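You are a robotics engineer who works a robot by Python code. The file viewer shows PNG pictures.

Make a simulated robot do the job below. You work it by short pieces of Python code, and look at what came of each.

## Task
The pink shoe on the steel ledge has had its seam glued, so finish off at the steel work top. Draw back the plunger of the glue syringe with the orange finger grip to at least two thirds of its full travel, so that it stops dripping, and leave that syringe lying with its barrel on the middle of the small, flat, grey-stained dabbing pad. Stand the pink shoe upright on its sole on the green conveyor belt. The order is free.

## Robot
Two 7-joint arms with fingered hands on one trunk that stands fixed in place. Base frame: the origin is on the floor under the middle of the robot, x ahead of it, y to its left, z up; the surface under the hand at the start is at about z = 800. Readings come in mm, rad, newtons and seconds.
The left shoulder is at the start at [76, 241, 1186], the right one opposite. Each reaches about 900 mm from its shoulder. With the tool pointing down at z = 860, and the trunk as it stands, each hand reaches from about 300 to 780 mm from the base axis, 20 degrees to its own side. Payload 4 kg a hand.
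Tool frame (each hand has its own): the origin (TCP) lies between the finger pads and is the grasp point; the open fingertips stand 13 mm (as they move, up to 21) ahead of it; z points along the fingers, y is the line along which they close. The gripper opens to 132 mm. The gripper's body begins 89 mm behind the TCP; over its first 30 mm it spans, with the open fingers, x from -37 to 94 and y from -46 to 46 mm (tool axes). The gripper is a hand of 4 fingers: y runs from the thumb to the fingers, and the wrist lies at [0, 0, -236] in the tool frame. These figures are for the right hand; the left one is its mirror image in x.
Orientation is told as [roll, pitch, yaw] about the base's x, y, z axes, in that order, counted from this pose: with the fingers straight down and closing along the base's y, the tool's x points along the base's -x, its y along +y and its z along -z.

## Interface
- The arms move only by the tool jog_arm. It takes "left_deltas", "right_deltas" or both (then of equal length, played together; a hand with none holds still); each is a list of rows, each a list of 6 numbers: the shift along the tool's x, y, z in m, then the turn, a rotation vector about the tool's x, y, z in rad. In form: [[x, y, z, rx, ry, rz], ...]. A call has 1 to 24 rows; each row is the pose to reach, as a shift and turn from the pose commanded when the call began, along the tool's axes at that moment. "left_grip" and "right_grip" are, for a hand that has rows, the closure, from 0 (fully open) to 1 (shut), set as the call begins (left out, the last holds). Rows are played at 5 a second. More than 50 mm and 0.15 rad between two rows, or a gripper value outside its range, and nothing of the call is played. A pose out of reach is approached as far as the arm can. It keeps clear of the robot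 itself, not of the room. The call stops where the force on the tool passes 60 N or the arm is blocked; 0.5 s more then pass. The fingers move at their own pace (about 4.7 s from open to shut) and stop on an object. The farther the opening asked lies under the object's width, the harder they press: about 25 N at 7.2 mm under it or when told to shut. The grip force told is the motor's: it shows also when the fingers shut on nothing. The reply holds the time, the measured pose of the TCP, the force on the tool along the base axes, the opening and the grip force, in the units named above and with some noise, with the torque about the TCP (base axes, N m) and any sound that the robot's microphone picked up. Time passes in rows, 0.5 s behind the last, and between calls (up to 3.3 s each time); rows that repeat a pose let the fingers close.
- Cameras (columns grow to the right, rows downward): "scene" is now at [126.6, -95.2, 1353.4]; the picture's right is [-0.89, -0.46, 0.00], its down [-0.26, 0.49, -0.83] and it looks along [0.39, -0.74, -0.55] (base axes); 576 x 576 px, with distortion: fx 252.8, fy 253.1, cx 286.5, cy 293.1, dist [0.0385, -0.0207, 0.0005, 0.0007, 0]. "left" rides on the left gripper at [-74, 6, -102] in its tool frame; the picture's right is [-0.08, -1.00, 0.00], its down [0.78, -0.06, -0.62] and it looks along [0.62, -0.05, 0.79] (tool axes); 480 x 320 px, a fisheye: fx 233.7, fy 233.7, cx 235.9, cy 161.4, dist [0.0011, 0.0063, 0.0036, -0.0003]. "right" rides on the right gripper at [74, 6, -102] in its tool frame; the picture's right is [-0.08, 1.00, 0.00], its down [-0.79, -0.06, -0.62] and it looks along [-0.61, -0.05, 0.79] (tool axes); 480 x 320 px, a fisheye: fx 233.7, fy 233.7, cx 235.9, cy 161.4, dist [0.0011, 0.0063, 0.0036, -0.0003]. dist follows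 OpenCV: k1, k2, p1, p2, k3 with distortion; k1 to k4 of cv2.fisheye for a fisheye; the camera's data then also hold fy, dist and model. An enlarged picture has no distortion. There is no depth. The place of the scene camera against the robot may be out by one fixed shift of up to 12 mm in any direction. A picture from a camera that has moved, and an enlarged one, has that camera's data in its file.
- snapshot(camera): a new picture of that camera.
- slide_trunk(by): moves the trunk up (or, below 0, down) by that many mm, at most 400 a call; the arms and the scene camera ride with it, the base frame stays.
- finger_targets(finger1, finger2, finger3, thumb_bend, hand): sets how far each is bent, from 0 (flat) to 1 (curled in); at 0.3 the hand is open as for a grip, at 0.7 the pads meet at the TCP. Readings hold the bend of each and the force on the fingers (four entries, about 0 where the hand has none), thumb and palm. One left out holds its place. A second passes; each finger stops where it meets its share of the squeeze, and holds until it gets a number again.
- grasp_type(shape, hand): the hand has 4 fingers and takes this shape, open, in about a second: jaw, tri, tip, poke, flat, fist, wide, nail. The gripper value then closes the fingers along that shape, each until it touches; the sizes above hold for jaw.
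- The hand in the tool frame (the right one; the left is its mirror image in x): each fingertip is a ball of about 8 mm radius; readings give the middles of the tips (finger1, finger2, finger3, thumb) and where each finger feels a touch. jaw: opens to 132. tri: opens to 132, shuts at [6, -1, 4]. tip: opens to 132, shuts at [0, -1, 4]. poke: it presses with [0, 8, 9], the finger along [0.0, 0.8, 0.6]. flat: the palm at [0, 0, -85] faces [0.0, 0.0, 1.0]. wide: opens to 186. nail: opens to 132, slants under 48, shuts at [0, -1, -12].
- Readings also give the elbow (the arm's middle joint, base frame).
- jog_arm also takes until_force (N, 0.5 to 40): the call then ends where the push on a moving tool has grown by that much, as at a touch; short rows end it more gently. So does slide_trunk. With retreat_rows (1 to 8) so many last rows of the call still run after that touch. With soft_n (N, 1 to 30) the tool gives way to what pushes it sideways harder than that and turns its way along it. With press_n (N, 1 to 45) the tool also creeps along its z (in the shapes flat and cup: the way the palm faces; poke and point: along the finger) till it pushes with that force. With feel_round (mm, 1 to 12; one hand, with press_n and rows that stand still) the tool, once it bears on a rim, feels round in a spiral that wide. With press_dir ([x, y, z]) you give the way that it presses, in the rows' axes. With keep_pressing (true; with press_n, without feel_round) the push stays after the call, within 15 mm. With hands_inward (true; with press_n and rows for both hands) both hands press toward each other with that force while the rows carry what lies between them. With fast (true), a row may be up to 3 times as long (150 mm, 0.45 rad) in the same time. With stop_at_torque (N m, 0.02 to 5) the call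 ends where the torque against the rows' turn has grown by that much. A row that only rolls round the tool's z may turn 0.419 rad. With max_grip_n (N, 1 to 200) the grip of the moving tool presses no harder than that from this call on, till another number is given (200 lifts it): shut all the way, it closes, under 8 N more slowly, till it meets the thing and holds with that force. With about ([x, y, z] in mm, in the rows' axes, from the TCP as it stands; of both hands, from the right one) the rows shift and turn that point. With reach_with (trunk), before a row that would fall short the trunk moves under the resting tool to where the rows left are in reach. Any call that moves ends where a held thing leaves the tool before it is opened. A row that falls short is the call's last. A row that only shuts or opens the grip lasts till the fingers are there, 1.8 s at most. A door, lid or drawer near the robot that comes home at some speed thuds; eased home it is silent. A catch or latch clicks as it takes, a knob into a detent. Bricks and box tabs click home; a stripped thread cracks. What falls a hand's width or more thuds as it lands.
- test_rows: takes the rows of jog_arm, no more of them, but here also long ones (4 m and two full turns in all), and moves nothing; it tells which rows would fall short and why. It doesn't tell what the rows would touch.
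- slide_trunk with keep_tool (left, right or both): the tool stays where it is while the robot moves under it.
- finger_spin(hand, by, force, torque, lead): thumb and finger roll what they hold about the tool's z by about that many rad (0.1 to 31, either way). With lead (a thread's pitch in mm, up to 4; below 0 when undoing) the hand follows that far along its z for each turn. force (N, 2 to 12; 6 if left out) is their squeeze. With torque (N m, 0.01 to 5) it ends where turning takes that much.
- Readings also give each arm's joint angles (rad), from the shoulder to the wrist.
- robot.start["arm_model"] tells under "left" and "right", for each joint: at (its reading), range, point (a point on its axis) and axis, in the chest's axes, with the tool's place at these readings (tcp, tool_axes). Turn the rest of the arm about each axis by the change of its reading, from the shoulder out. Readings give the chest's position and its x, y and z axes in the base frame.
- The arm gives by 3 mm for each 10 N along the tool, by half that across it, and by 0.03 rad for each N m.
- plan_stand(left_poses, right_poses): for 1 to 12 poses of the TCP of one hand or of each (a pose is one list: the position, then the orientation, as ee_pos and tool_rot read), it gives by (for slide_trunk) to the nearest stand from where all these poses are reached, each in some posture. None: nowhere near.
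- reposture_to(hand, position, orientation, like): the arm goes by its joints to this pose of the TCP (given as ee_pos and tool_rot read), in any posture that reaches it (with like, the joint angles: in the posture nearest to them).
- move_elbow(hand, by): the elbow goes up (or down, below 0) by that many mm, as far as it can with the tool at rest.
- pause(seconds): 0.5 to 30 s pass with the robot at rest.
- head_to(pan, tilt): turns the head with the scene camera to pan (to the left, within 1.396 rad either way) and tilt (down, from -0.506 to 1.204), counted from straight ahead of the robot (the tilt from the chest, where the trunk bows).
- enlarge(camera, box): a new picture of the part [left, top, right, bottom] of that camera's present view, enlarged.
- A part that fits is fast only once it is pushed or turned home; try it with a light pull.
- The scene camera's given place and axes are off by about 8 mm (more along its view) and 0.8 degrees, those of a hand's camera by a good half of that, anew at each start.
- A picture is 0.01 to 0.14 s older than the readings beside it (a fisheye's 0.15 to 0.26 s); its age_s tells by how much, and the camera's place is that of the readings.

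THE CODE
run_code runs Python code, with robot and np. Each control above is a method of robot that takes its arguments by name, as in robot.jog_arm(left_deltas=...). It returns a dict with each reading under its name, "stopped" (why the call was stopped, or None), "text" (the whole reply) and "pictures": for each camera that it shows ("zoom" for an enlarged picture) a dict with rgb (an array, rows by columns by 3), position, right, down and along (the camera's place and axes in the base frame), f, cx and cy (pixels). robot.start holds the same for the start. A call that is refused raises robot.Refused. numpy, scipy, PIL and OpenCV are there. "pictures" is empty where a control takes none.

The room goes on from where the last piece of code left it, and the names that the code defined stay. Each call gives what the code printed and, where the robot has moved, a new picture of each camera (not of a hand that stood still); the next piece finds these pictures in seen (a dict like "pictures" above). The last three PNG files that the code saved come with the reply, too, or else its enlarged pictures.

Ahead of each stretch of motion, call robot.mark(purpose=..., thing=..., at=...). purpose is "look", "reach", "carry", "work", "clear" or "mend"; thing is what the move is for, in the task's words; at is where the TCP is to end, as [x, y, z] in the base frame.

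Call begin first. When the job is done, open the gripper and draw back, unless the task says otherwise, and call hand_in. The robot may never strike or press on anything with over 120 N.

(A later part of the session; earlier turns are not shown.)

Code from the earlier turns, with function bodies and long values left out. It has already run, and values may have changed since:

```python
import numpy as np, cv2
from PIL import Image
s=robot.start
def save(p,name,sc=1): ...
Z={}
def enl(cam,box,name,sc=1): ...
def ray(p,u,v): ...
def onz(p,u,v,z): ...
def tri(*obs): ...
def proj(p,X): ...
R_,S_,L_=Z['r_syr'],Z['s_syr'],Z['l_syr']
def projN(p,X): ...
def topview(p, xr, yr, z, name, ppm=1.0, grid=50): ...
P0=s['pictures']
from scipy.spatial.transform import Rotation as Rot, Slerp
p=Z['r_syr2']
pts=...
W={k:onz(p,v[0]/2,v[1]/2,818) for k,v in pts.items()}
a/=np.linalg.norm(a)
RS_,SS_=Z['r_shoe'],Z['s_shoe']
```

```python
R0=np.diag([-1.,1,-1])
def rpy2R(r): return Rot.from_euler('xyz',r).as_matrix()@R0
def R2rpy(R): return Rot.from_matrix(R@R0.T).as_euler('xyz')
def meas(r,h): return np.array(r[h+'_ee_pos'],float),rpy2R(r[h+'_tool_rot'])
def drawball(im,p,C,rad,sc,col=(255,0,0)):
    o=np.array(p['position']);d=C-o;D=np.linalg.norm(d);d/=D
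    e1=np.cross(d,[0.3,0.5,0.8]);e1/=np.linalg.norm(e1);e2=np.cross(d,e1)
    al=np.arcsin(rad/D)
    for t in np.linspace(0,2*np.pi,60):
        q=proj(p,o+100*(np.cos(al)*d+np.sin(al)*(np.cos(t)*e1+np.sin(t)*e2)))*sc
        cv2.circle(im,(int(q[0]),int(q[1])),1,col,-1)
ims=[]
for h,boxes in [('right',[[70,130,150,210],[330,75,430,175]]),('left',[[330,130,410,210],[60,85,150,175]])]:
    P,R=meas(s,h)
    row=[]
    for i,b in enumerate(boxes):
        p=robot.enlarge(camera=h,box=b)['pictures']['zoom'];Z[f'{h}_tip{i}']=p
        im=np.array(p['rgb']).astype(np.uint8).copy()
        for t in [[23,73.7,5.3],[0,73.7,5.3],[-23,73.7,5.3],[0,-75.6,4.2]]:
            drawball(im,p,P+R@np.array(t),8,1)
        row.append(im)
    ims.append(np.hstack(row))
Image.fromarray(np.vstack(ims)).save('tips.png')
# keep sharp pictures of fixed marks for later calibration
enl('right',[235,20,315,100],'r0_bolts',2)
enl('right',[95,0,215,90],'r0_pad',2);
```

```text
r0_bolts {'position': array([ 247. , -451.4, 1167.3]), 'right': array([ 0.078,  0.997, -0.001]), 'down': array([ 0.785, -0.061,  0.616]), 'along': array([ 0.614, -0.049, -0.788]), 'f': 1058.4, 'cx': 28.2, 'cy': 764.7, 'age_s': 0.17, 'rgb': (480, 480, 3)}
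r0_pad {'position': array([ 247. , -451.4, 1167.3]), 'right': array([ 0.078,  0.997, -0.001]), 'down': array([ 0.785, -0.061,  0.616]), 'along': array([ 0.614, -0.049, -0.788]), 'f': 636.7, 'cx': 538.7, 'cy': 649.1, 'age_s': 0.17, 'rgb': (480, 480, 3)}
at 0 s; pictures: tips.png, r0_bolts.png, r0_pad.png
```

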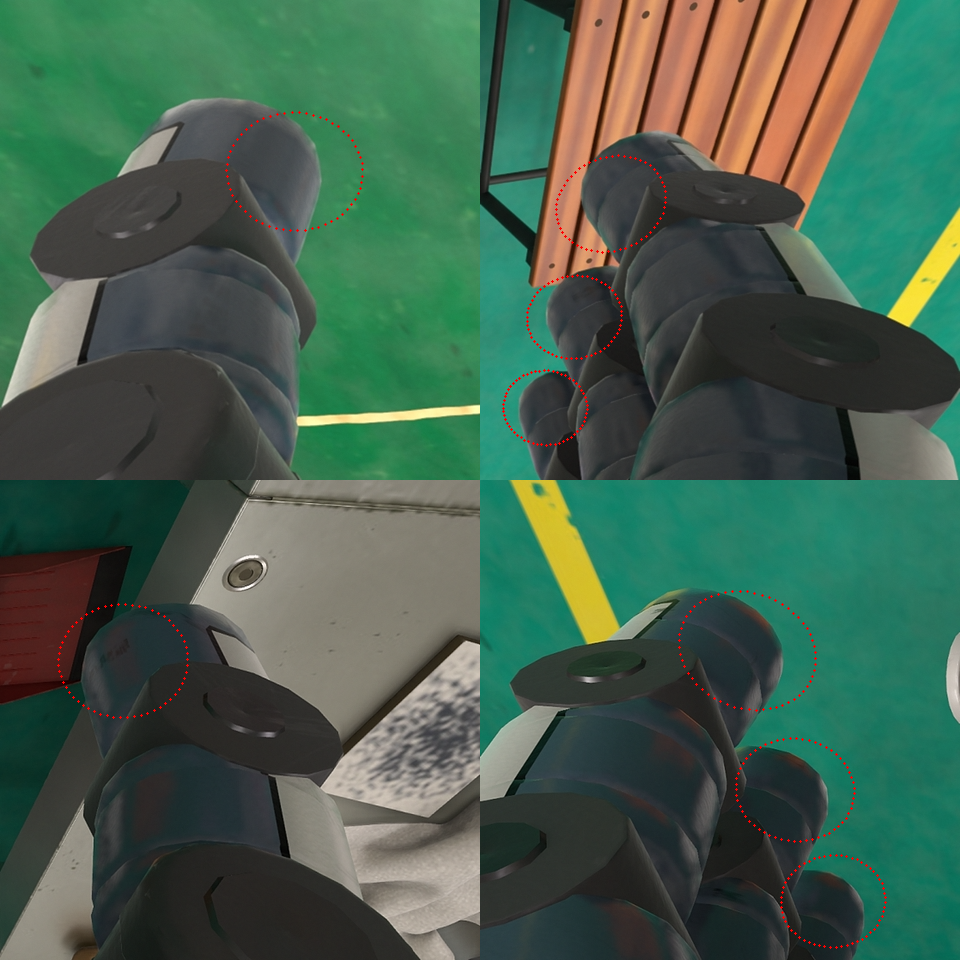

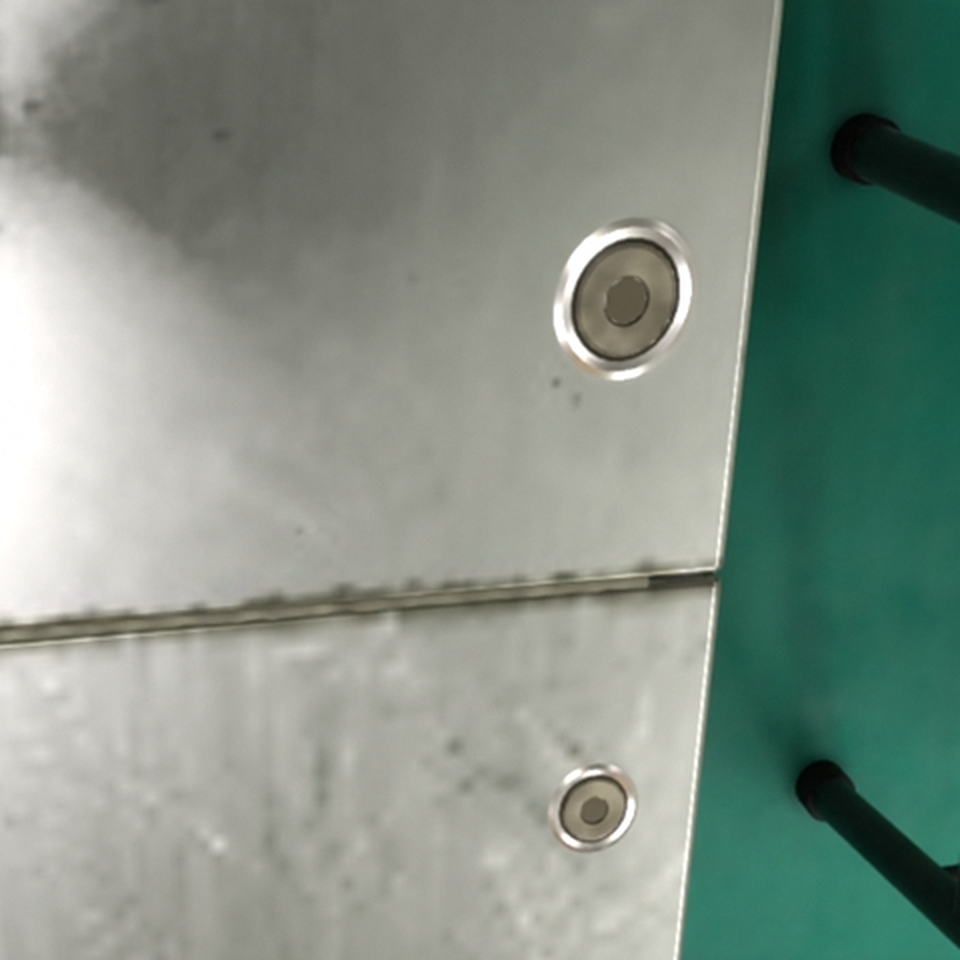

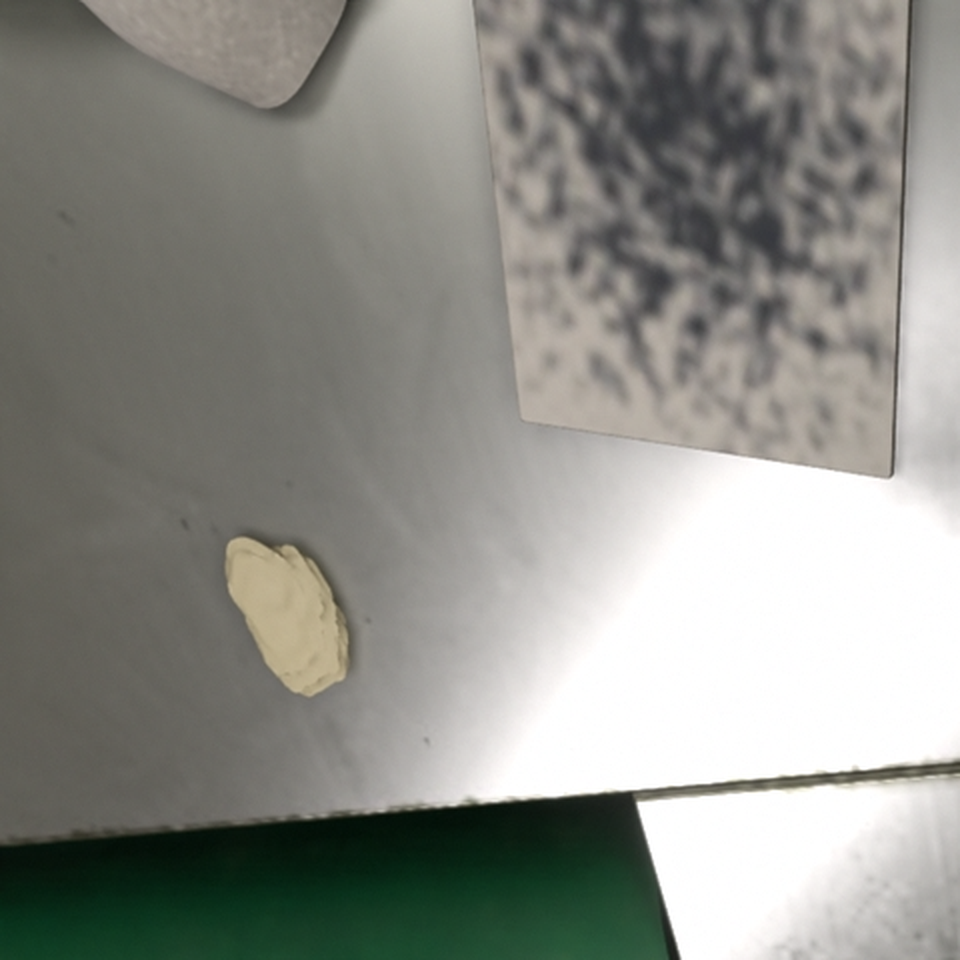

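```python
enl('right',[110,0,230,20],'r0_pad2',2)
enl('left',[365,95,445,175],'l0_bolts',2)
yaw=np.radians(68.6)
print(robot.plan_stand(right_poses=[[428,-496,826,0,0,yaw],[420,-470,930,0,0,np.pi/2],[212,-540,835,0,0,np.radians(80)],[212,-540,835,0,0,np.radians(-10)],[660,-410,875,0,0,np.radians(-18)],[530,-720,875,0,0,np.radians(-18)]]))
print(robot.plan_stand(left_poses=[[420,-380,925,-np.pi/2,0,0],[420,-280,925,-np.pi/2,0,0]]))
print(rpy2R([-np.pi/2,0,0]))
```

```text
r0_pad2 {'position': array([ 247. , -451.4, 1167.3]), 'right': array([ 0.078,  0.997, -0.001]), 'down': array([ 0.785, -0.061,  0.616]), 'along': array([ 0.614, -0.049, -0.788]), 'f': 684.4, 'cx': 499.6, 'cy': 796.4, 'age_s': 0.17, 'rgb': (480, 480, 3)}
l0_bolts {'position': array([ 532.6,  -35.3, 1201.3]), 'right': array([ 0.078, -0.997,  0.001]), 'down': array([-0.786, -0.061,  0.615]), 'along': array([-0.613, -0.048, -0.788]), 'f': 721.5, 'cx': -445.1, 'cy': 357.7, 'age_s': 0.241, 'rgb': (480, 480, 3)}
{'stopped': None, 'text': 'by: -100.0', 'by': -100.0, 'pictures': {}}
{'stopped': None, 'text': 'by: -100.0', 'by': -100.0, 'pictures': {}}
[[-1.  0.  0.]
 [ 0.  0. -1.]
 [ 0. -1. -0.]]
at 0 s; pictures: scene, r0_pad2.png, l0_bolts.png
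```

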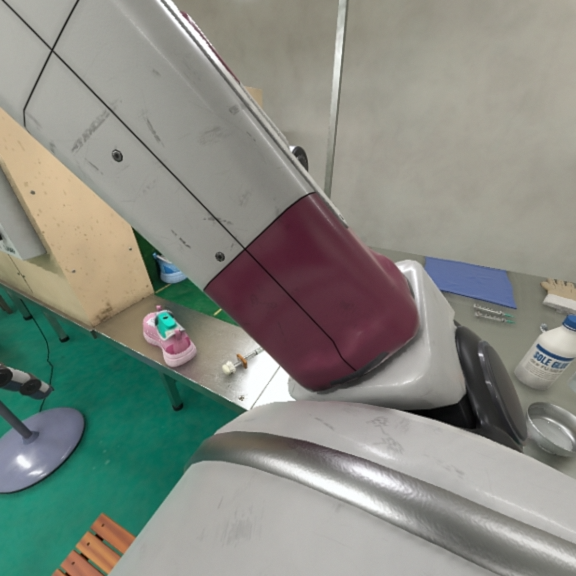

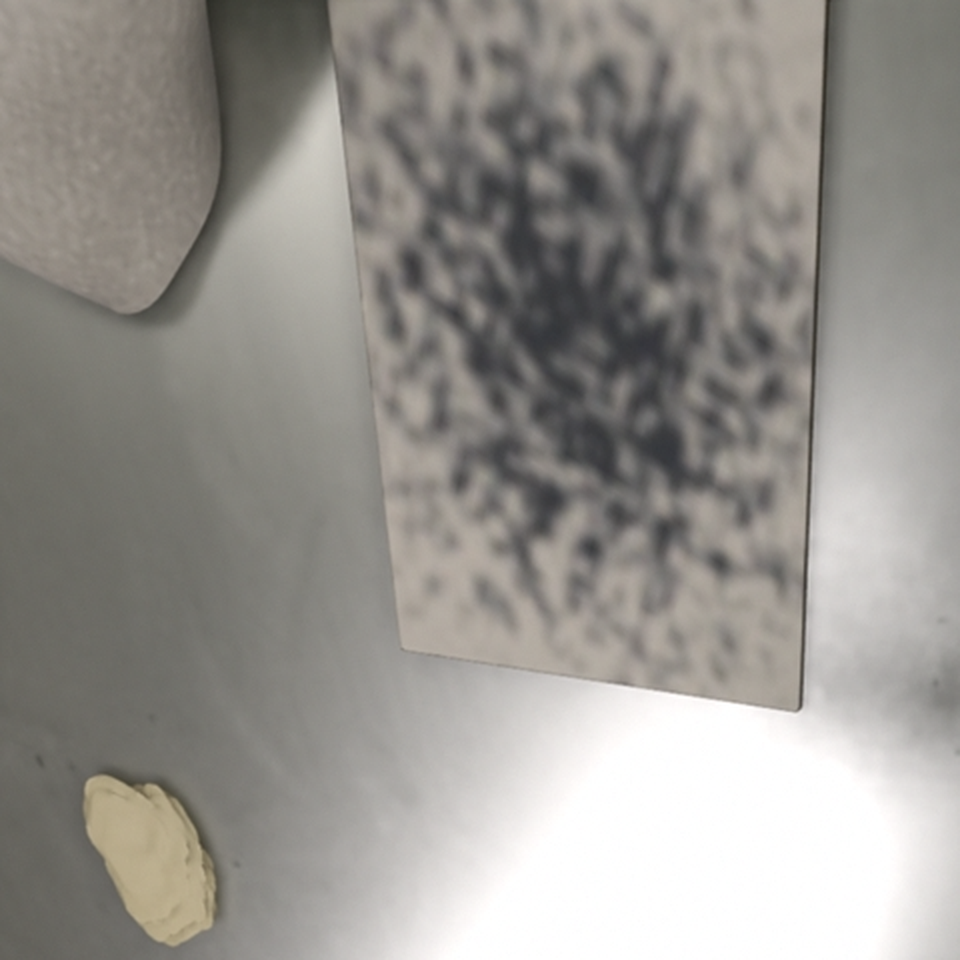

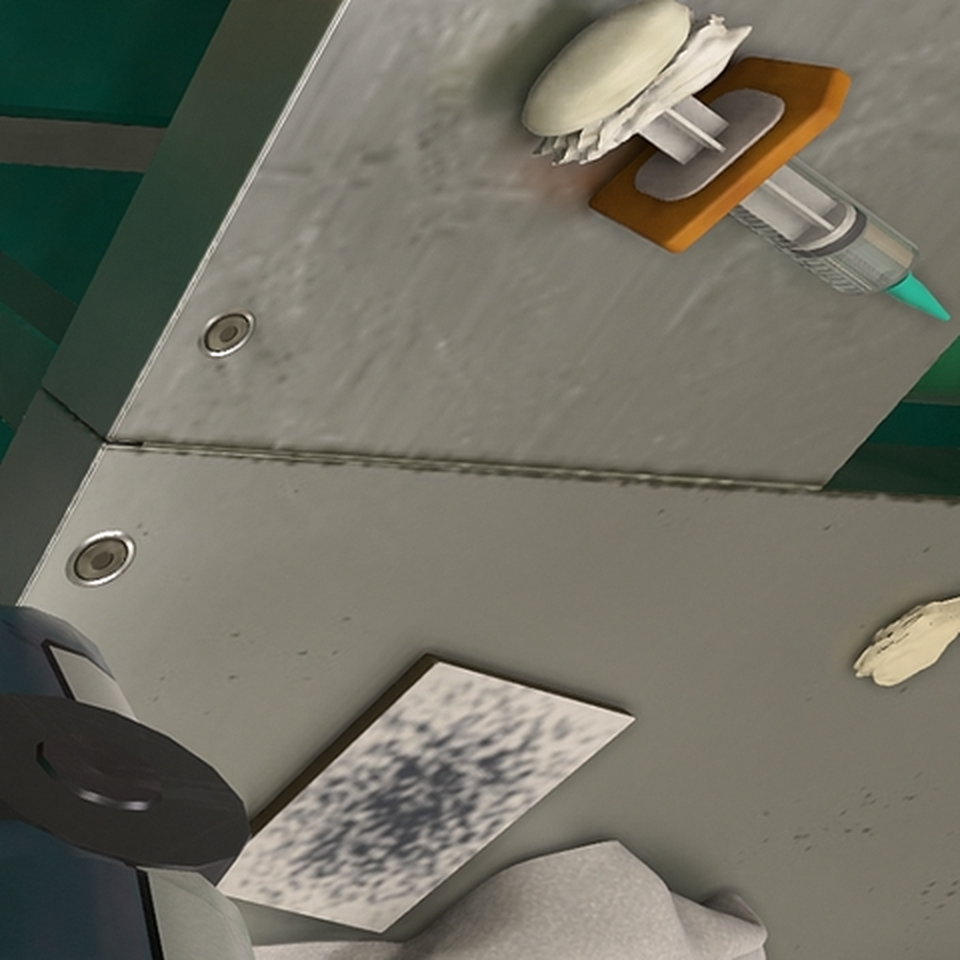

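```python
CMD={'left':(np.array([457.8,-40,1099.]),rpy2R([0,0,0])),'right':(np.array([320.8,-458.0,1064.4]),rpy2R([0,0,0]))}
def row(h,P,R):
    P0_,R0_=CMD[h]
    return list(R0_.T@(np.array(P,float)-P0_)/1000)+list(Rot.from_matrix(R0_.T@R).as_rotvec())
def rows(h,path): return [[float(x) for x in row(h,P,R)] for P,R in path]
d=np.radians
for q in [[428,-496,826,0,0,yaw],[420,-470,930,0,0,np.pi/2],[400,-430,950,0,0,d(110)],[212,-540,835,0,0,d(80)],[212,-540,835,0,0,d(100)],[212,-540,835,0,0,d(-10)],[660,-410,875,0,0,d(-18)],[530,-720,875,0,0,d(-18)],[480,-700,875,0,0,d(-50)]]:
    print(np.round(q,2),robot.plan_stand(right_poses=[q])['text'],'|',robot.test_rows(right_deltas=rows('right',[(q[:3],rpy2R(q[3:]))]))['text'])
for q in [[420,-380,925,-np.pi/2,0,0],[420,-280,925,-np.pi/2,0,0],[400,-350,950,-np.pi/2,0,0],[400,-380,950,-np.pi/2,0,d(20)],[400,-380,925,-np.pi/2,0,d(20)],[400,-380,925,-d(70),0,d(20)],[400,-400,925,-d(70),0,d(10)]]:
    print(np.round(q,2),robot.plan_stand(left_poses=[q])['text'],'|',robot.test_rows(left_deltas=rows('left',[(q[:3],rpy2R(q[3:]))]))['text'])
```

```text
[ 428.  -496.   826.     0.     0.     1.2] by: 0.0 | every row is in reach
right fingertips at the last pose, as now bent (base frame): [[349.0, -490.0, 822.0], [358.0, -468.0, 822.0], [366.0, -447.0, 822.0], [497.0, -523.0, 823.0]]
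[ 420.   -470.    930.      0.      0.      1.57] by: 0.0 | every row is in reach
right fingertips at the last pose, as now bent (base frame): [[345.0, -492.0, 926.0], [345.0, -469.0, 926.0], [345.0, -446.0, 926.0], [494.0, -470.0, 927.0]]
[ 400.   -430.    950.      0.      0.      1.92] by: 0.0 | every row is in reach
right fingertips at the last pose, as now bent (base frame): [[337.0, -476.0, 946.0], [329.0, -455.0, 946.0], [321.0, -433.0, 946.0], [469.0, -404.0, 947.0]]
[ 212.  -540.   835.     0.     0.     1.4] by: 0.0 | every row is in reach
right fingertips at the last pose, as now bent (base frame): [[134.0, -549.0, 831.0], [138.0, -526.0, 831.0], [142.0, -504.0, 831.0], [285.0, -552.0, 832.0]]
[ 212.   -540.    835.      0.      0.      1.75] by: 0.0 | every row is in reach
right fingertips at the last pose, as now bent (base frame): [[142.0, -575.0, 831.0], [138.0, -552.0, 831.0], [134.0, -530.0, 831.0], [285.0, -526.0, 832.0]]
[ 212.   -540.    835.      0.      0.     -0.17] by: 0.0 | every row is in reach
right fingertips at the last pose, as now bent (base frame): [[201.0, -463.0, 831.0], [224.0, -467.0, 831.0], [246.0, -471.0, 831.0], [198.0, -613.0, 832.0]]
[ 660.   -410.    875.      0.      0.     -0.31] by: -100.0 | every row is in reach
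right fingertips at the last pose, as now bent (base frame): [[660.0, -332.0, 871.0], [682.0, -339.0, 871.0], [704.0, -346.0, 871.0], [636.0, -481.0, 872.0]]
[ 530.   -720.    875.      0.      0.     -0.31] by: -100.0 | every row is in reach
right fingertips at the last pose, as now bent (base frame): [[530.0, -642.0, 871.0], [552.0, -649.0, 871.0], [573.0, -656.0, 871.0], [505.0, -791.0, 872.0]]
[ 480.   -700.    875.      0.      0.     -0.87] by: -100.0 | every row is in reach
right fingertips at the last pose, as now bent (base frame): [[521.0, -634.0, 871.0], [535.0, -652.0, 871.0], [550.0, -670.0, 871.0], [421.0, -748.0, 872.0]]
[ 420.   -380.    925.     -1.57    0.      0.  ] by: -100.0 | every row is in reach
left fingertips at the last pose, as now bent (base frame): [[445.0, -386.0, 851.0], [422.0, -386.0, 851.0], [399.0, -386.0, 851.0], [421.0, -385.0, 1001.0]]
[ 420.   -280.    925.     -1.57    0.      0.  ] by: 0.0 | every row is in reach
left fingertips at the last pose, as now bent (base frame): [[445.0, -286.0, 851.0], [422.0, -286.0, 851.0], [399.0, -286.0, 851.0], [421.0, -285.0, 1001.0]]
[ 400.   -350.    950.     -1.57    0.      0.  ] by: 0.0 | every row is in reach
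left fingertips at the last pose, as now bent (base frame): [[425.0, -356.0, 876.0], [402.0, -356.0, 876.0], [379.0, -356.0, 876.0], [401.0, -355.0, 1026.0]]
[ 400.   -380.    950.     -1.57    0.      0.35] by: 0.0 | every row is in reach
left fingertips at the last pose, as now bent (base frame): [[425.0, -377.0, 876.0], [403.0, -385.0, 876.0], [382.0, -393.0, 876.0], [403.0, -384.0, 1026.0]]
[ 400.   -380.    925.     -1.57    0.      0.35] by: 0.0 | every row is in reach
left fingertips at the last pose, as now bent (base frame): [[425.0, -377.0, 851.0], [403.0, -385.0, 851.0], [382.0, -393.0, 851.0], [403.0, -384.0, 1001.0]]
[ 400.   -380.    925.     -1.22    0.      0.35] by: 0.0 | every row is in reach
left fingertips at the last pose, as now bent (base frame): [[416.0, -353.0, 854.0], [395.0, -361.0, 854.0], [373.0, -369.0, 854.0], [412.0, -409.0, 995.0]]
[ 400.   -400.    925.     -1.22    0.      0.17] by: 0.0 | every row is in reach
left fingertips at the last pose, as now bent (base frame): [[421.0, -376.0, 854.0], [398.0, -380.0, 854.0], [375.0, -384.0, 854.0], [407.0, -430.0, 995.0]]
at 0 s; pictures: scene
```

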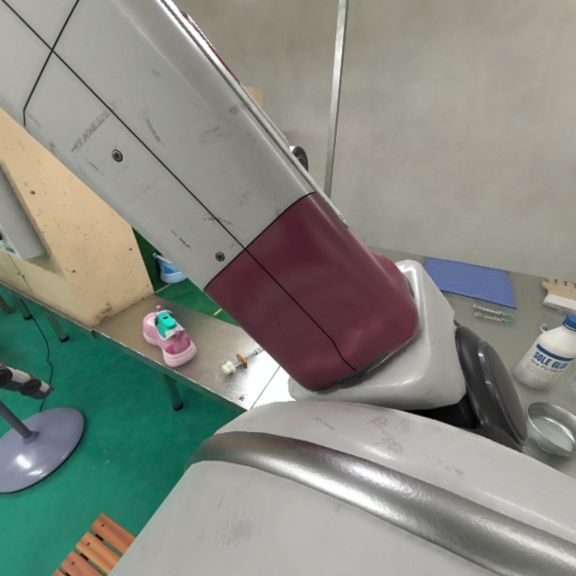

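```python
from scipy.interpolate import PchipInterpolator
def prof(n,ramp=0.3):
    t=np.linspace(0,1,2001);v=np.minimum(1,np.minimum(t,1-t)/ramp);v=np.sin(v*np.pi/2)
    c=np.cumsum(v);c/=c[-1]
    return np.interp(np.arange(1,n+1)/n,t,c)
def bez(ctrl,t):
    c=[np.array(x,float)[None,:]*np.ones((len(t),1)) for x in ctrl]
    while len(c)>1: c=[(1-t[:,None])*c[i]+t[:,None]*c[i+1] for i in range(len(c)-1)]
    return c[0]
def mkpath(h,ctrl,R1,n,rot=(0,1),start=None):
    P0_,R0_=start or CMD[h]
    t=np.linspace(0,1,400);B=bez([P0_]+list(ctrl),t)
    L=np.r_[0,np.cumsum(np.linalg.norm(np.diff(B,axis=0),axis=1))]+t*1e-6
    u=prof(n)
    sl=Slerp([0,1],Rot.from_matrix([R0_,R1 if R1 is not None else R0_]))
    out=[]
    for x in u:
        P=np.array([np.interp(x*L[-1],L,B[:,i]) for i in range(3)])
        w=float(np.clip((x-rot[0])/(rot[1]-rot[0]),0,1))
        if rot!=(0,1): w=w*w*(3-2*w)*0.5+0.5*w
        out.append((P,sl(w).as_matrix()))
    return out
def steps(h,path):
    q=[CMD[h]]+path
    return (round(max(np.linalg.norm(q[i+1][0]-q[i][0]) for i in range(len(path))),1),round(max(Rot.from_matrix(q[i][1].T@q[i+1][1]).magnitude() for i in range(len(path))),3))
LAST=None
def brief(r,hs):
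    print('t',r['time_s'],'stopped',r['stopped'])
    for h in hs:
        for k in ['ee_pos','tool_rot','force','ft_torque','width','finger_force','bend','finger forces','fingertips','joint angles','elbow']:
            print(' ',h,k,r.get(h+'_'+k))
    known=set(s.keys())
    for k in r:
        if k not in known: print('  *',k,r[k])
def go(right=None,left=None,**kw):
    global LAST
    a={}
    if right is not None: a['right_deltas']=rows('right',right)
    if left is not None: a['left_deltas']=rows('left',left)
    r=robot.jog_arm(**a,**kw);LAST=r
    for h,pth in (('right',right),('left',left)):
        if pth is not None:
            CMD[h]=pth[-1] if not r['stopped'] else meas(r,h)
    brief(r,[h for h,pth in (('right',right),('left',left)) if pth is not None])
    return r
tgt=[430,-496,885]
pth=mkpath('right',[[425,-494,980],tgt],rpy2R([0,0,yaw]),12)
print(steps('right',pth),robot.test_rows(right_deltas=rows('right',pth))['text'])
robot.mark(purpose='reach',thing='glue syringe with the orange finger grip',at=tgt)
r=go(right=pth,right_grip=0.6)
print(r['text'])
```

```text
(np.float64(23.5), 0.128) every row is in reach
right fingertips at the last pose, as now bent (base frame): [[352.0, -490.0, 881.0], [360.0, -468.0, 881.0], [368.0, -447.0, 881.0], [499.0, -523.0, 882.0]]
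t 2.9 stopped None
  right ee_pos [428.3, -496.5, 885.4]
  right tool_rot [0.005, 0.003, 1.195]
  right force [0.3, 0.0, 0.3]
  right ft_torque [0.0, -0.03, 0.01]
  right width 52.5
  right finger_force 0.0
  right bend [0.55, 0.55, 0.55, 0.54]
  right finger forces [0.1, 0.1, 0.1, 0.1, 0.0, 0.0]
  right fingertips [[23.2, 34.0, 4.9], [-0.1, 33.7, 5.6], [-22.8, 33.6, 4.1], [-0.8, -36.0, 2.8]]
  right joint angles [2.309, 0.133, -0.698, 1.876, -2.25, 0.623, -0.962]
  right elbow [360.6, -307.0, 1368.4]
  * right joints allow a turn about the tool's z of [4.189, -2.443]
time_s: 2.9
left_ee_pos: [458.0, -39.8, 1098.9]
left_tool_rot: [0.001, -0.001, 0.003]
left_force: [-0.7, -0.8, 0.8]
left_ft_torque: [0.02, -0.04, 0.04]
left_width: 132.0
left_finger_force: 0.1
left_shape: jaw
left_bend: [0.3, 0.3, 0.3, 0.3]
left_finger forces: [0.0, 0.0, 0.1, 0.1, 0.0, 0.0]
left_fingertips: [[-23.2, 74.0, 4.9], [-1.0, 73.8, 5.6], [23.4, 73.8, 5.2], [0.3, -76.0, 4.1]]
left_joint angles: [2.311, 0.131, 1.255, 1.625, 2.206, 1.361, -0.248]
left_elbow: [358.3, 257.0, 1382.8]
right_ee_pos: [428.3, -496.5, 885.4]
right_tool_rot: [0.005, 0.003, 1.195]
right_force: [0.3, 0.0, 0.3]
right_ft_torque: [0.0, -0.03, 0.01]
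right_width: 52.5
right_finger_force: 0.0
right_shape: jaw
right_bend: [0.55, 0.55, 0.55, 0.54]
right_finger forces: [0.1, 0.1, 0.1, 0.1, 0.0, 0.0]
right_fingertips: [[23.2, 34.0, 4.9], [-0.1, 33.7, 5.6], [-22.8, 33.6, 4.1], [-0.8, -36.0, 2.8]]
right_joint angles: [2.309, 0.133, -0.698, 1.876, -2.25, 0.623, -0.962]
right_elbow: [360.6, -307.0, 1368.4]
right joints allow a turn about the tool's z of: [4.189, -2.443]
trunk travel left (down, up): [-199.0, 152.0]
chest position: [56.3, -0.1, 1187.5]
chest axes: [[0.995, 0.0, -0.0997], [0.0, 1.0, -0.0001], [0.0997, 0.0001, 0.995]]
head pan, tilt: [-1.087, 0.585]
at 3 s; pictures: scene, right
```

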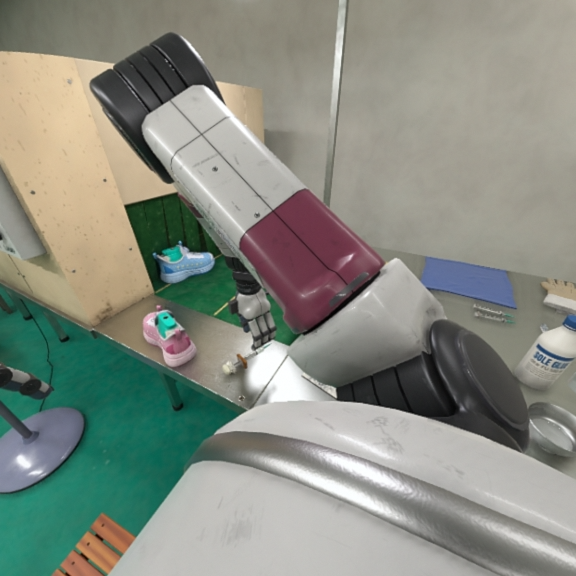

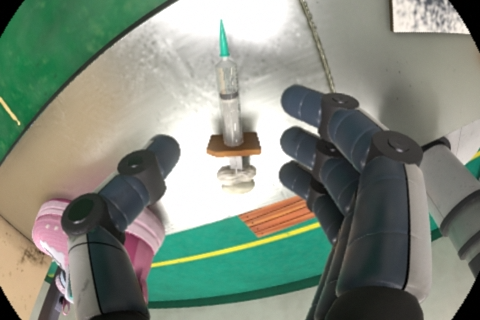

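```python
P1=dict(seen)
print({k:v for k,v in P1['right'].items() if k!='rgb'})
enl('right',[165,10,305,200],'r1_syr',2)
enl('right',[290,0,480,190],'r1_pad',2)
enl('scene',[205,290,325,410],'s1_syr',1.6667);
```

```text
{'position': array([ 396.3, -561.8,  986.8]), 'right': array([-0.899,  0.437,  0.002]), 'down': array([0.346, 0.709, 0.614]), 'along': array([ 0.267,  0.553, -0.789]), 'f': 233.7, 'cx': 235.9, 'cy': 161.4, 'fy': 233.7, 'dist': array([ 0.001,  0.006,  0.004, -0.   ]), 'model': 'fisheye', 'age_s': 0.179}
r1_syr {'position': array([ 396.3, -561.8,  986.8]), 'right': array([-0.899,  0.437,  0.002]), 'down': array([0.346, 0.709, 0.614]), 'along': array([ 0.267,  0.553, -0.789]), 'f': 502.2, 'cx': 242.3, 'cy': 393.5, 'age_s': 0.179, 'rgb': (480, 480, 3)}
r1_pad {'position': array([ 396.3, -561.8,  986.8]), 'right': array([-0.899,  0.437,  0.002]), 'down': array([0.346, 0.709, 0.614]), 'along': array([ 0.267,  0.553, -0.789]), 'f': 205.0, 'cx': 40.3, 'cy': 439.3, 'age_s': 0.179, 'rgb': (480, 480, 3)}
s1_syr {'position': array([ 126.8,  -95.1, 1353.3]), 'right': array([-0.885, -0.465,  0.   ]), 'down': array([-0.257,  0.488, -0.834]), 'along': array([ 0.388, -0.739, -0.552]), 'f': 1216.5, 'cx': 390.7, 'cy': 16.7, 'age_s': 0.031, 'rgb': (576, 576, 3)}
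at 3 s; pictures: r1_syr.png, r1_pad.png, s1_syr.png
```

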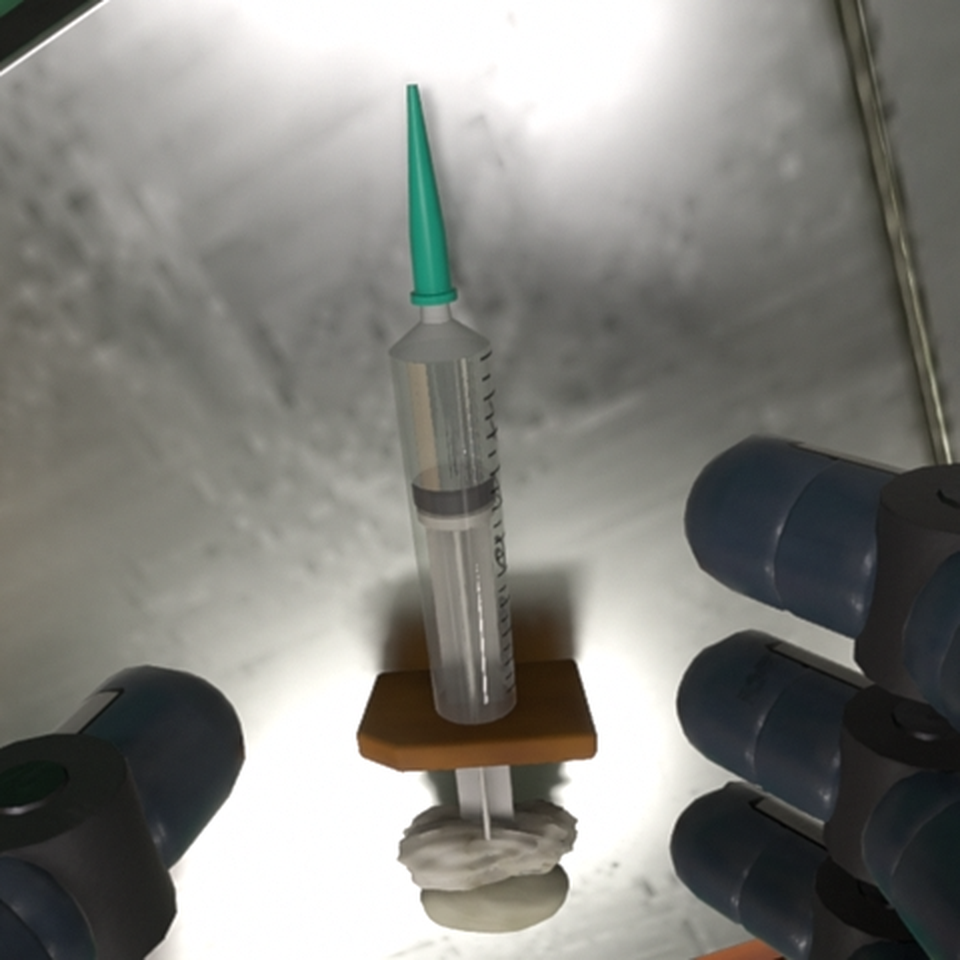

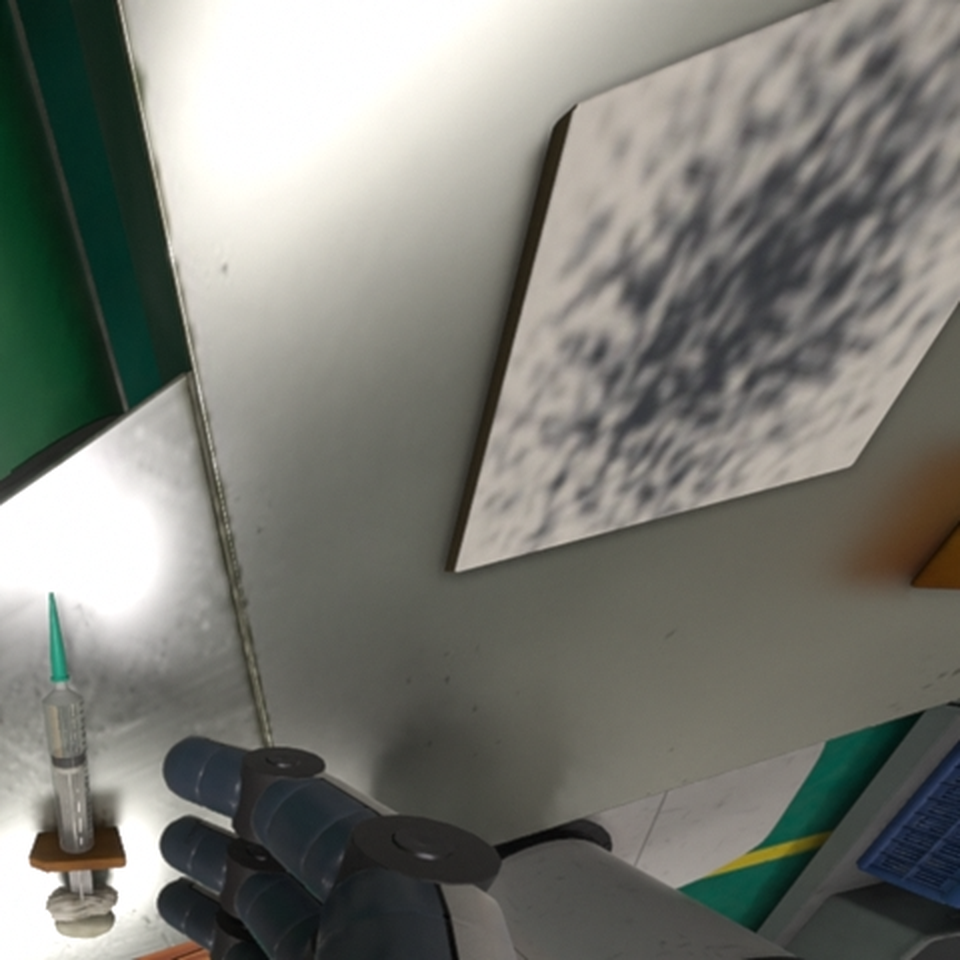

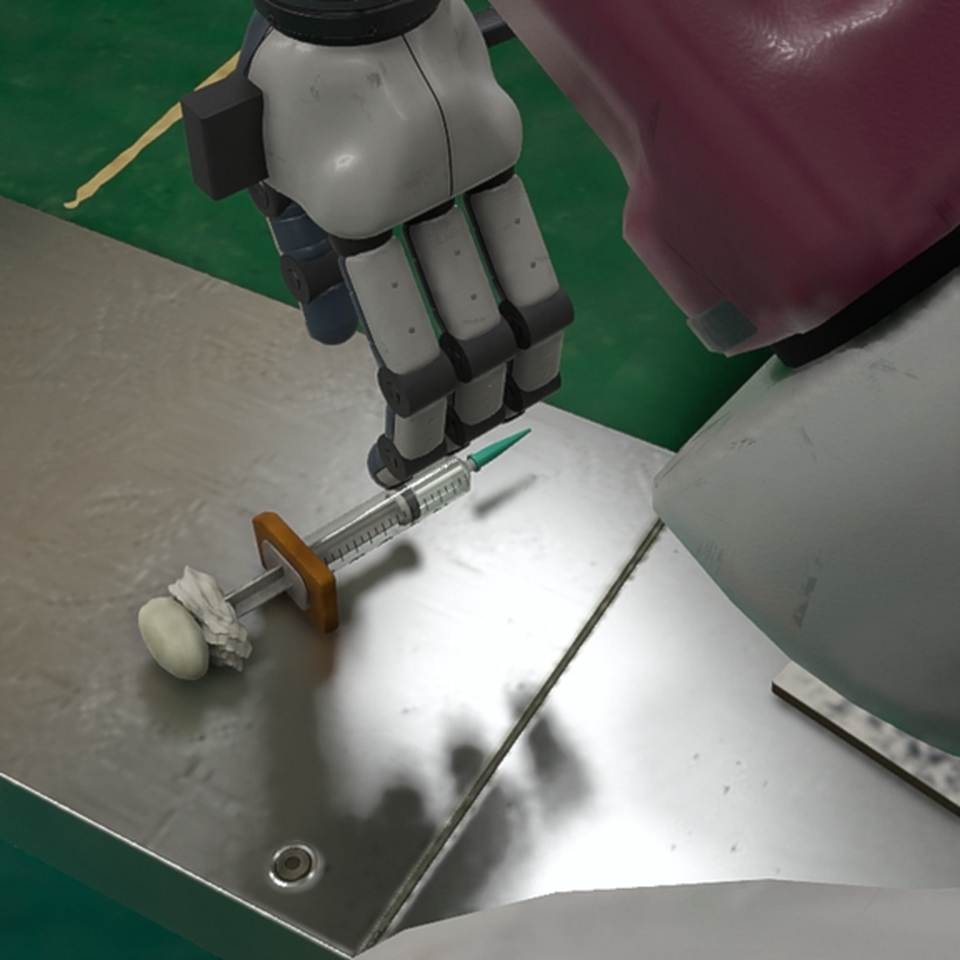

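```python
enl('right',[420,0,480,110],'r1_or',2)
enl('right',[15,170,175,320],'r1_shoe',2)
from scipy.optimize import least_squares
# observations: (picture, camera, name, u, v)
OBS=[]
def ob(pic,cam,sc,**pts):
    for k,v in pts.items(): OBS.append((pic,cam,k,v[0]/sc,v[1]/sc))
ob(Z['r_syr'],'right',1,tip=(39,187),pist=(181,224),knob=(399,284))
ob(Z['r_syr2'],'right',2,bf=(141,410))
ob(Z['r0_bolts'],'right',2,b1=(595,810),b2=(627,300))
ob(Z['r0_pad'],'right',2,pA=(888,477),pB=(521,420),lc=(637,801))
ob(Z['r1_syr'],'right',2,tip=(412,85),pist=(454,492),knob=(494,897),bf=(440,351))
ob(Z['r1_pad'],'right',2,pA=(456,571),pB=(577,104),pD=(853,464),lc=(187,374))
ob(Z['l0_bolts'],'left',2,b1=(229,333),b2=(102,559),pA=(440,662),pB=(634,718),pC=(383,931),lc=(822,485),tip=(949,319))
ob(Z['l_syr'],'left',1,knob=(131,223))
ob(Z['s1_syr'],'scene',1.6667,b1=(293,863),pA=(773,681),tip=(530,430),knob=(173,638))
ob(Z['s_syr'],'scene',1,pist=(438,219))
ob(Z['r_shoe'],'right',1,hole=(271,345))
ob(Z['s_shoe'],'scene',1,hole=(256,162))
CAL={c:np.zeros(6) for c in ['right','left','scene']}
def cor(p,cam,c=None):
    c=CAL[cam] if c is None else c
    M=np.stack([p['right'],p['down'],p['along']],1);U,_,Vt=np.linalg.svd(M);M=U@Vt
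    q=dict(p);q['position']=np.array(p['position'])+M@c[:3]
    M2=M@Rot.from_rotvec(c[3:]).as_matrix()
    q['right'],q['down'],q['along']=M2.T
    return q
def BA(zprior={}):
    names=sorted({o[2] for o in OBS if sum(1 for q in OBS if q[2]==o[2])>1})
    X0=[tri(*[(o[0],o[3],o[4]) for o in OBS if o[2]==n])[0] for n in names]
    cams=['right','left','scene'];sig={'right':(2.6,0.005),'left':(2.6,0.005),'scene':(8,0.008)}
    def res(x,show=False):
        out=[]
        for i,c in enumerate(cams): out+=list(x[6*i:6*i+3]/sig[c][0])+list(x[6*i+3:6*i+6]/sig[c][1])
        X=x[18:].reshape(-1,3)
        for p,c,n,u,v in OBS:
            if n not in names: continue
            i=cams.index(c);o,dd=ray(cor(p,c,x[6*i:6*i+6]),u,v)
            e=np.cross(X[names.index(n)]-o,dd);out+=list(e/0.6)
            if show and np.linalg.norm(e)>0.8: print('  resid',c,n,np.linalg.norm(e).round(1))
        for n,(z,sg) in zprior.items(): out.append((X[names.index(n)][2]-z)/sg)
        return np.array(out)
    so=least_squares(res,np.r_[np.zeros(18),np.ravel(X0)],x_scale='jac');res(so.x,True)
    sd=np.sqrt(np.diag(np.linalg.inv(so.jac.T@so.jac)))
    for i,c in enumerate(cams): CAL[c]=so.x[6*i:6*i+6];print(c,CAL[c],sd[6*i:6*i+6])
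    PT={n:so.x[18+3*i:21+3*i] for i,n in enumerate(names)}
    for i,n in enumerate(names): print(n,PT[n].round(1),sd[18+3*i:21+3*i].round(1))
    return PT
PT=BA()
```

```text
r1_or {'position': array([ 396.3, -561.8,  986.8]), 'right': array([-0.899,  0.437,  0.002]), 'down': array([0.346, 0.709, 0.614]), 'along': array([ 0.267,  0.553, -0.789]), 'f': 258.1, 'cx': -73.8, 'cy': 553.4, 'age_s': 0.179, 'rgb': (480, 480, 3)}
r1_shoe {'position': array([ 396.3, -561.8,  986.8]), 'right': array([-0.899,  0.437,  0.002]), 'down': array([0.346, 0.709, 0.614]), 'along': array([ 0.267,  0.553, -0.789]), 'f': 227.8, 'cx': 488.4, 'cy': -8.8, 'age_s': 0.179, 'rgb': (480, 480, 3)}
right [ 1.203  2.999  3.929 -0.004  0.002  0.001] [1.272 1.856 1.804 0.004 0.004 0.003]
left [-0.578  1.135  1.227 -0.001 -0.003  0.002] [1.945 1.984 2.064 0.004 0.003 0.004]
scene [  7.316  -2.336 -22.358  -0.      0.     -0.002] [3.954 4.416 3.156 0.006 0.005 0.004]
b1 [ 386.2 -368.5  806. ] [0.9 0.8 2.6]
b2 [ 309.8 -369.7  805.7] [1.  0.9 2.7]
bf [ 421.8 -520.8  819.9] [1.  1.  3.2]
hole [ 650.  -407.2  933. ] [2.6 1.1 2.9]
knob [ 464.8 -411.   821.1] [0.8 0.7 2.5]
lc [ 351.6 -580.1  804.5] [1.1 1.3 2.8]
pA [ 282.5 -497.2  810.8] [1.  1.  2.5]
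pB [ 264.6 -579.4  810.6] [1.3 1.3 2.7]
pist [ 430.4 -499.2  819.5] [0.9 0.9 2.7]
tip [ 409.7 -552.7  819.3] [0.9 1.1 2.7]
at 3 s; pictures: r1_or.png, r1_shoe.png
```

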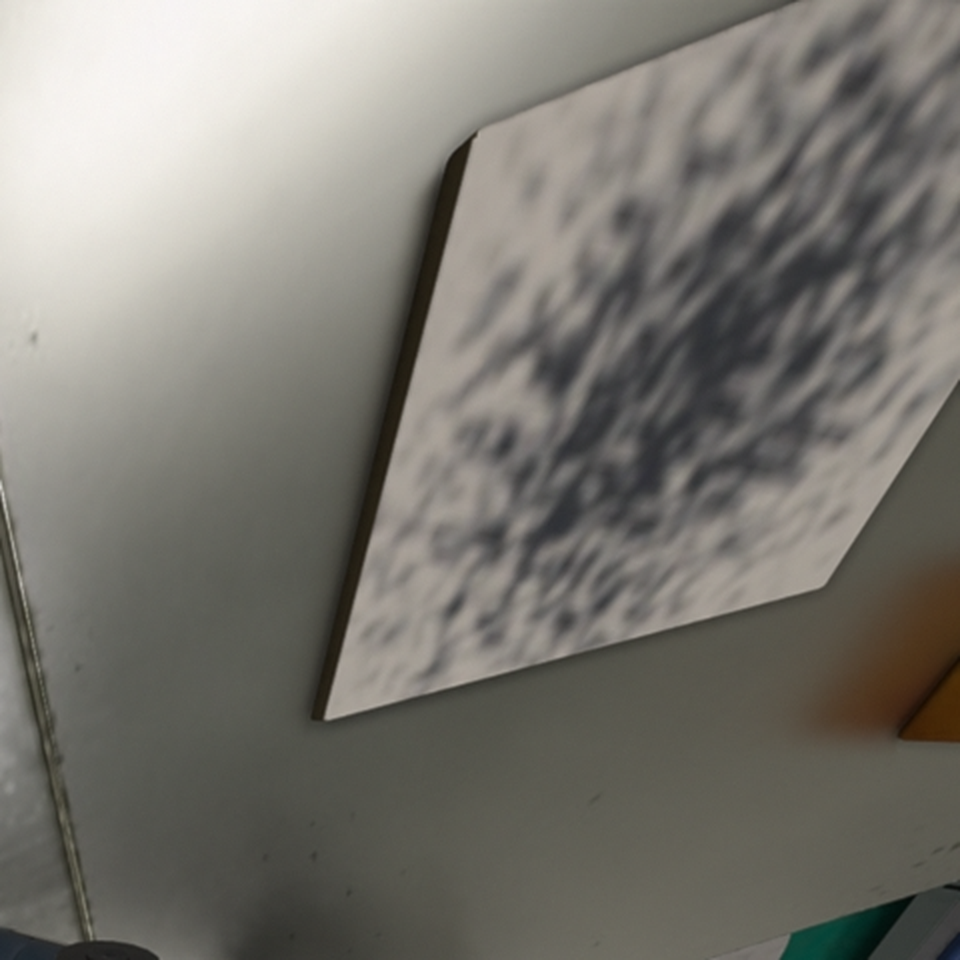

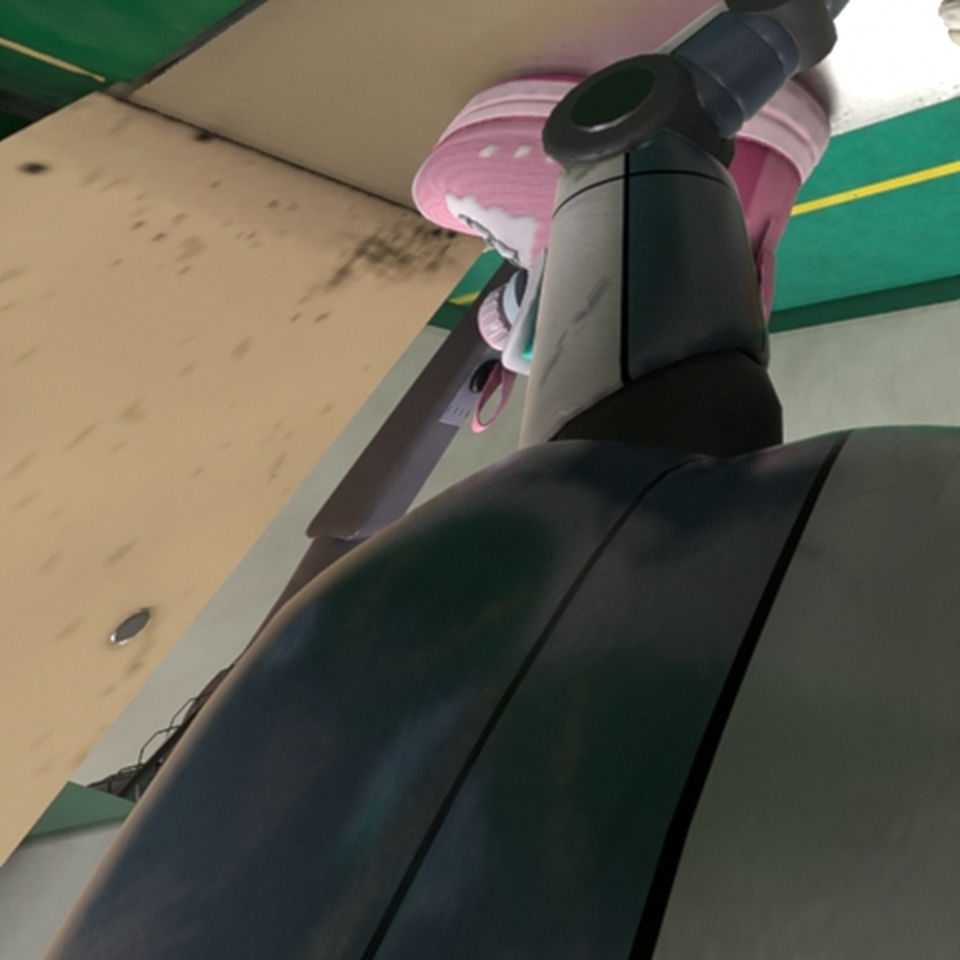

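```python
P,R=meas(LAST,'right')
tips=[[23,33.8,5],[0,33.8,5],[-23,33.8,5],[0,-35.7,3.6]]
pa=robot.enlarge(camera='right',box=[265,75,385,205])['pictures']['zoom'];Z['r1_f']=pa
pb=robot.enlarge(camera='right',box=[115,120,195,200])['pictures']['zoom'];Z['r1_t']=pb
pc=robot.enlarge(camera='scene',box=[228,305,288,365])['pictures']['zoom'];Z['s1_f']=pc
ims=[]
for p,c in ((pa,'right'),(pb,'right'),(pc,'scene')):
    sc=600/p['rgb'].shape[0]
    im=cv2.resize(np.array(p['rgb']).astype(np.uint8),(600,600),interpolation=cv2.INTER_CUBIC)
    im=(255*(im/255.)**0.7).astype(np.uint8)
    for t in tips:
        drawball(im,p,P+R@np.array(t),8,sc)
        drawball(im,cor(p,c),P+R@np.array(t),8,sc,(255,255,0))
    ims.append(im)
Image.fromarray(np.hstack(ims)).save('tips.png')
for n in ['tip','bf','pist','knob']: print(n,(R.T@(PT[n]-P)).round(1))
```

```text
tip [58.9 -3.6 66.3]
bf [24.7 -3.2 65.6]
pist [ 1.6 -3.2 65.9]
knob [-93.1  -2.9  64. ]
at 3 s; pictures: tips.png
```

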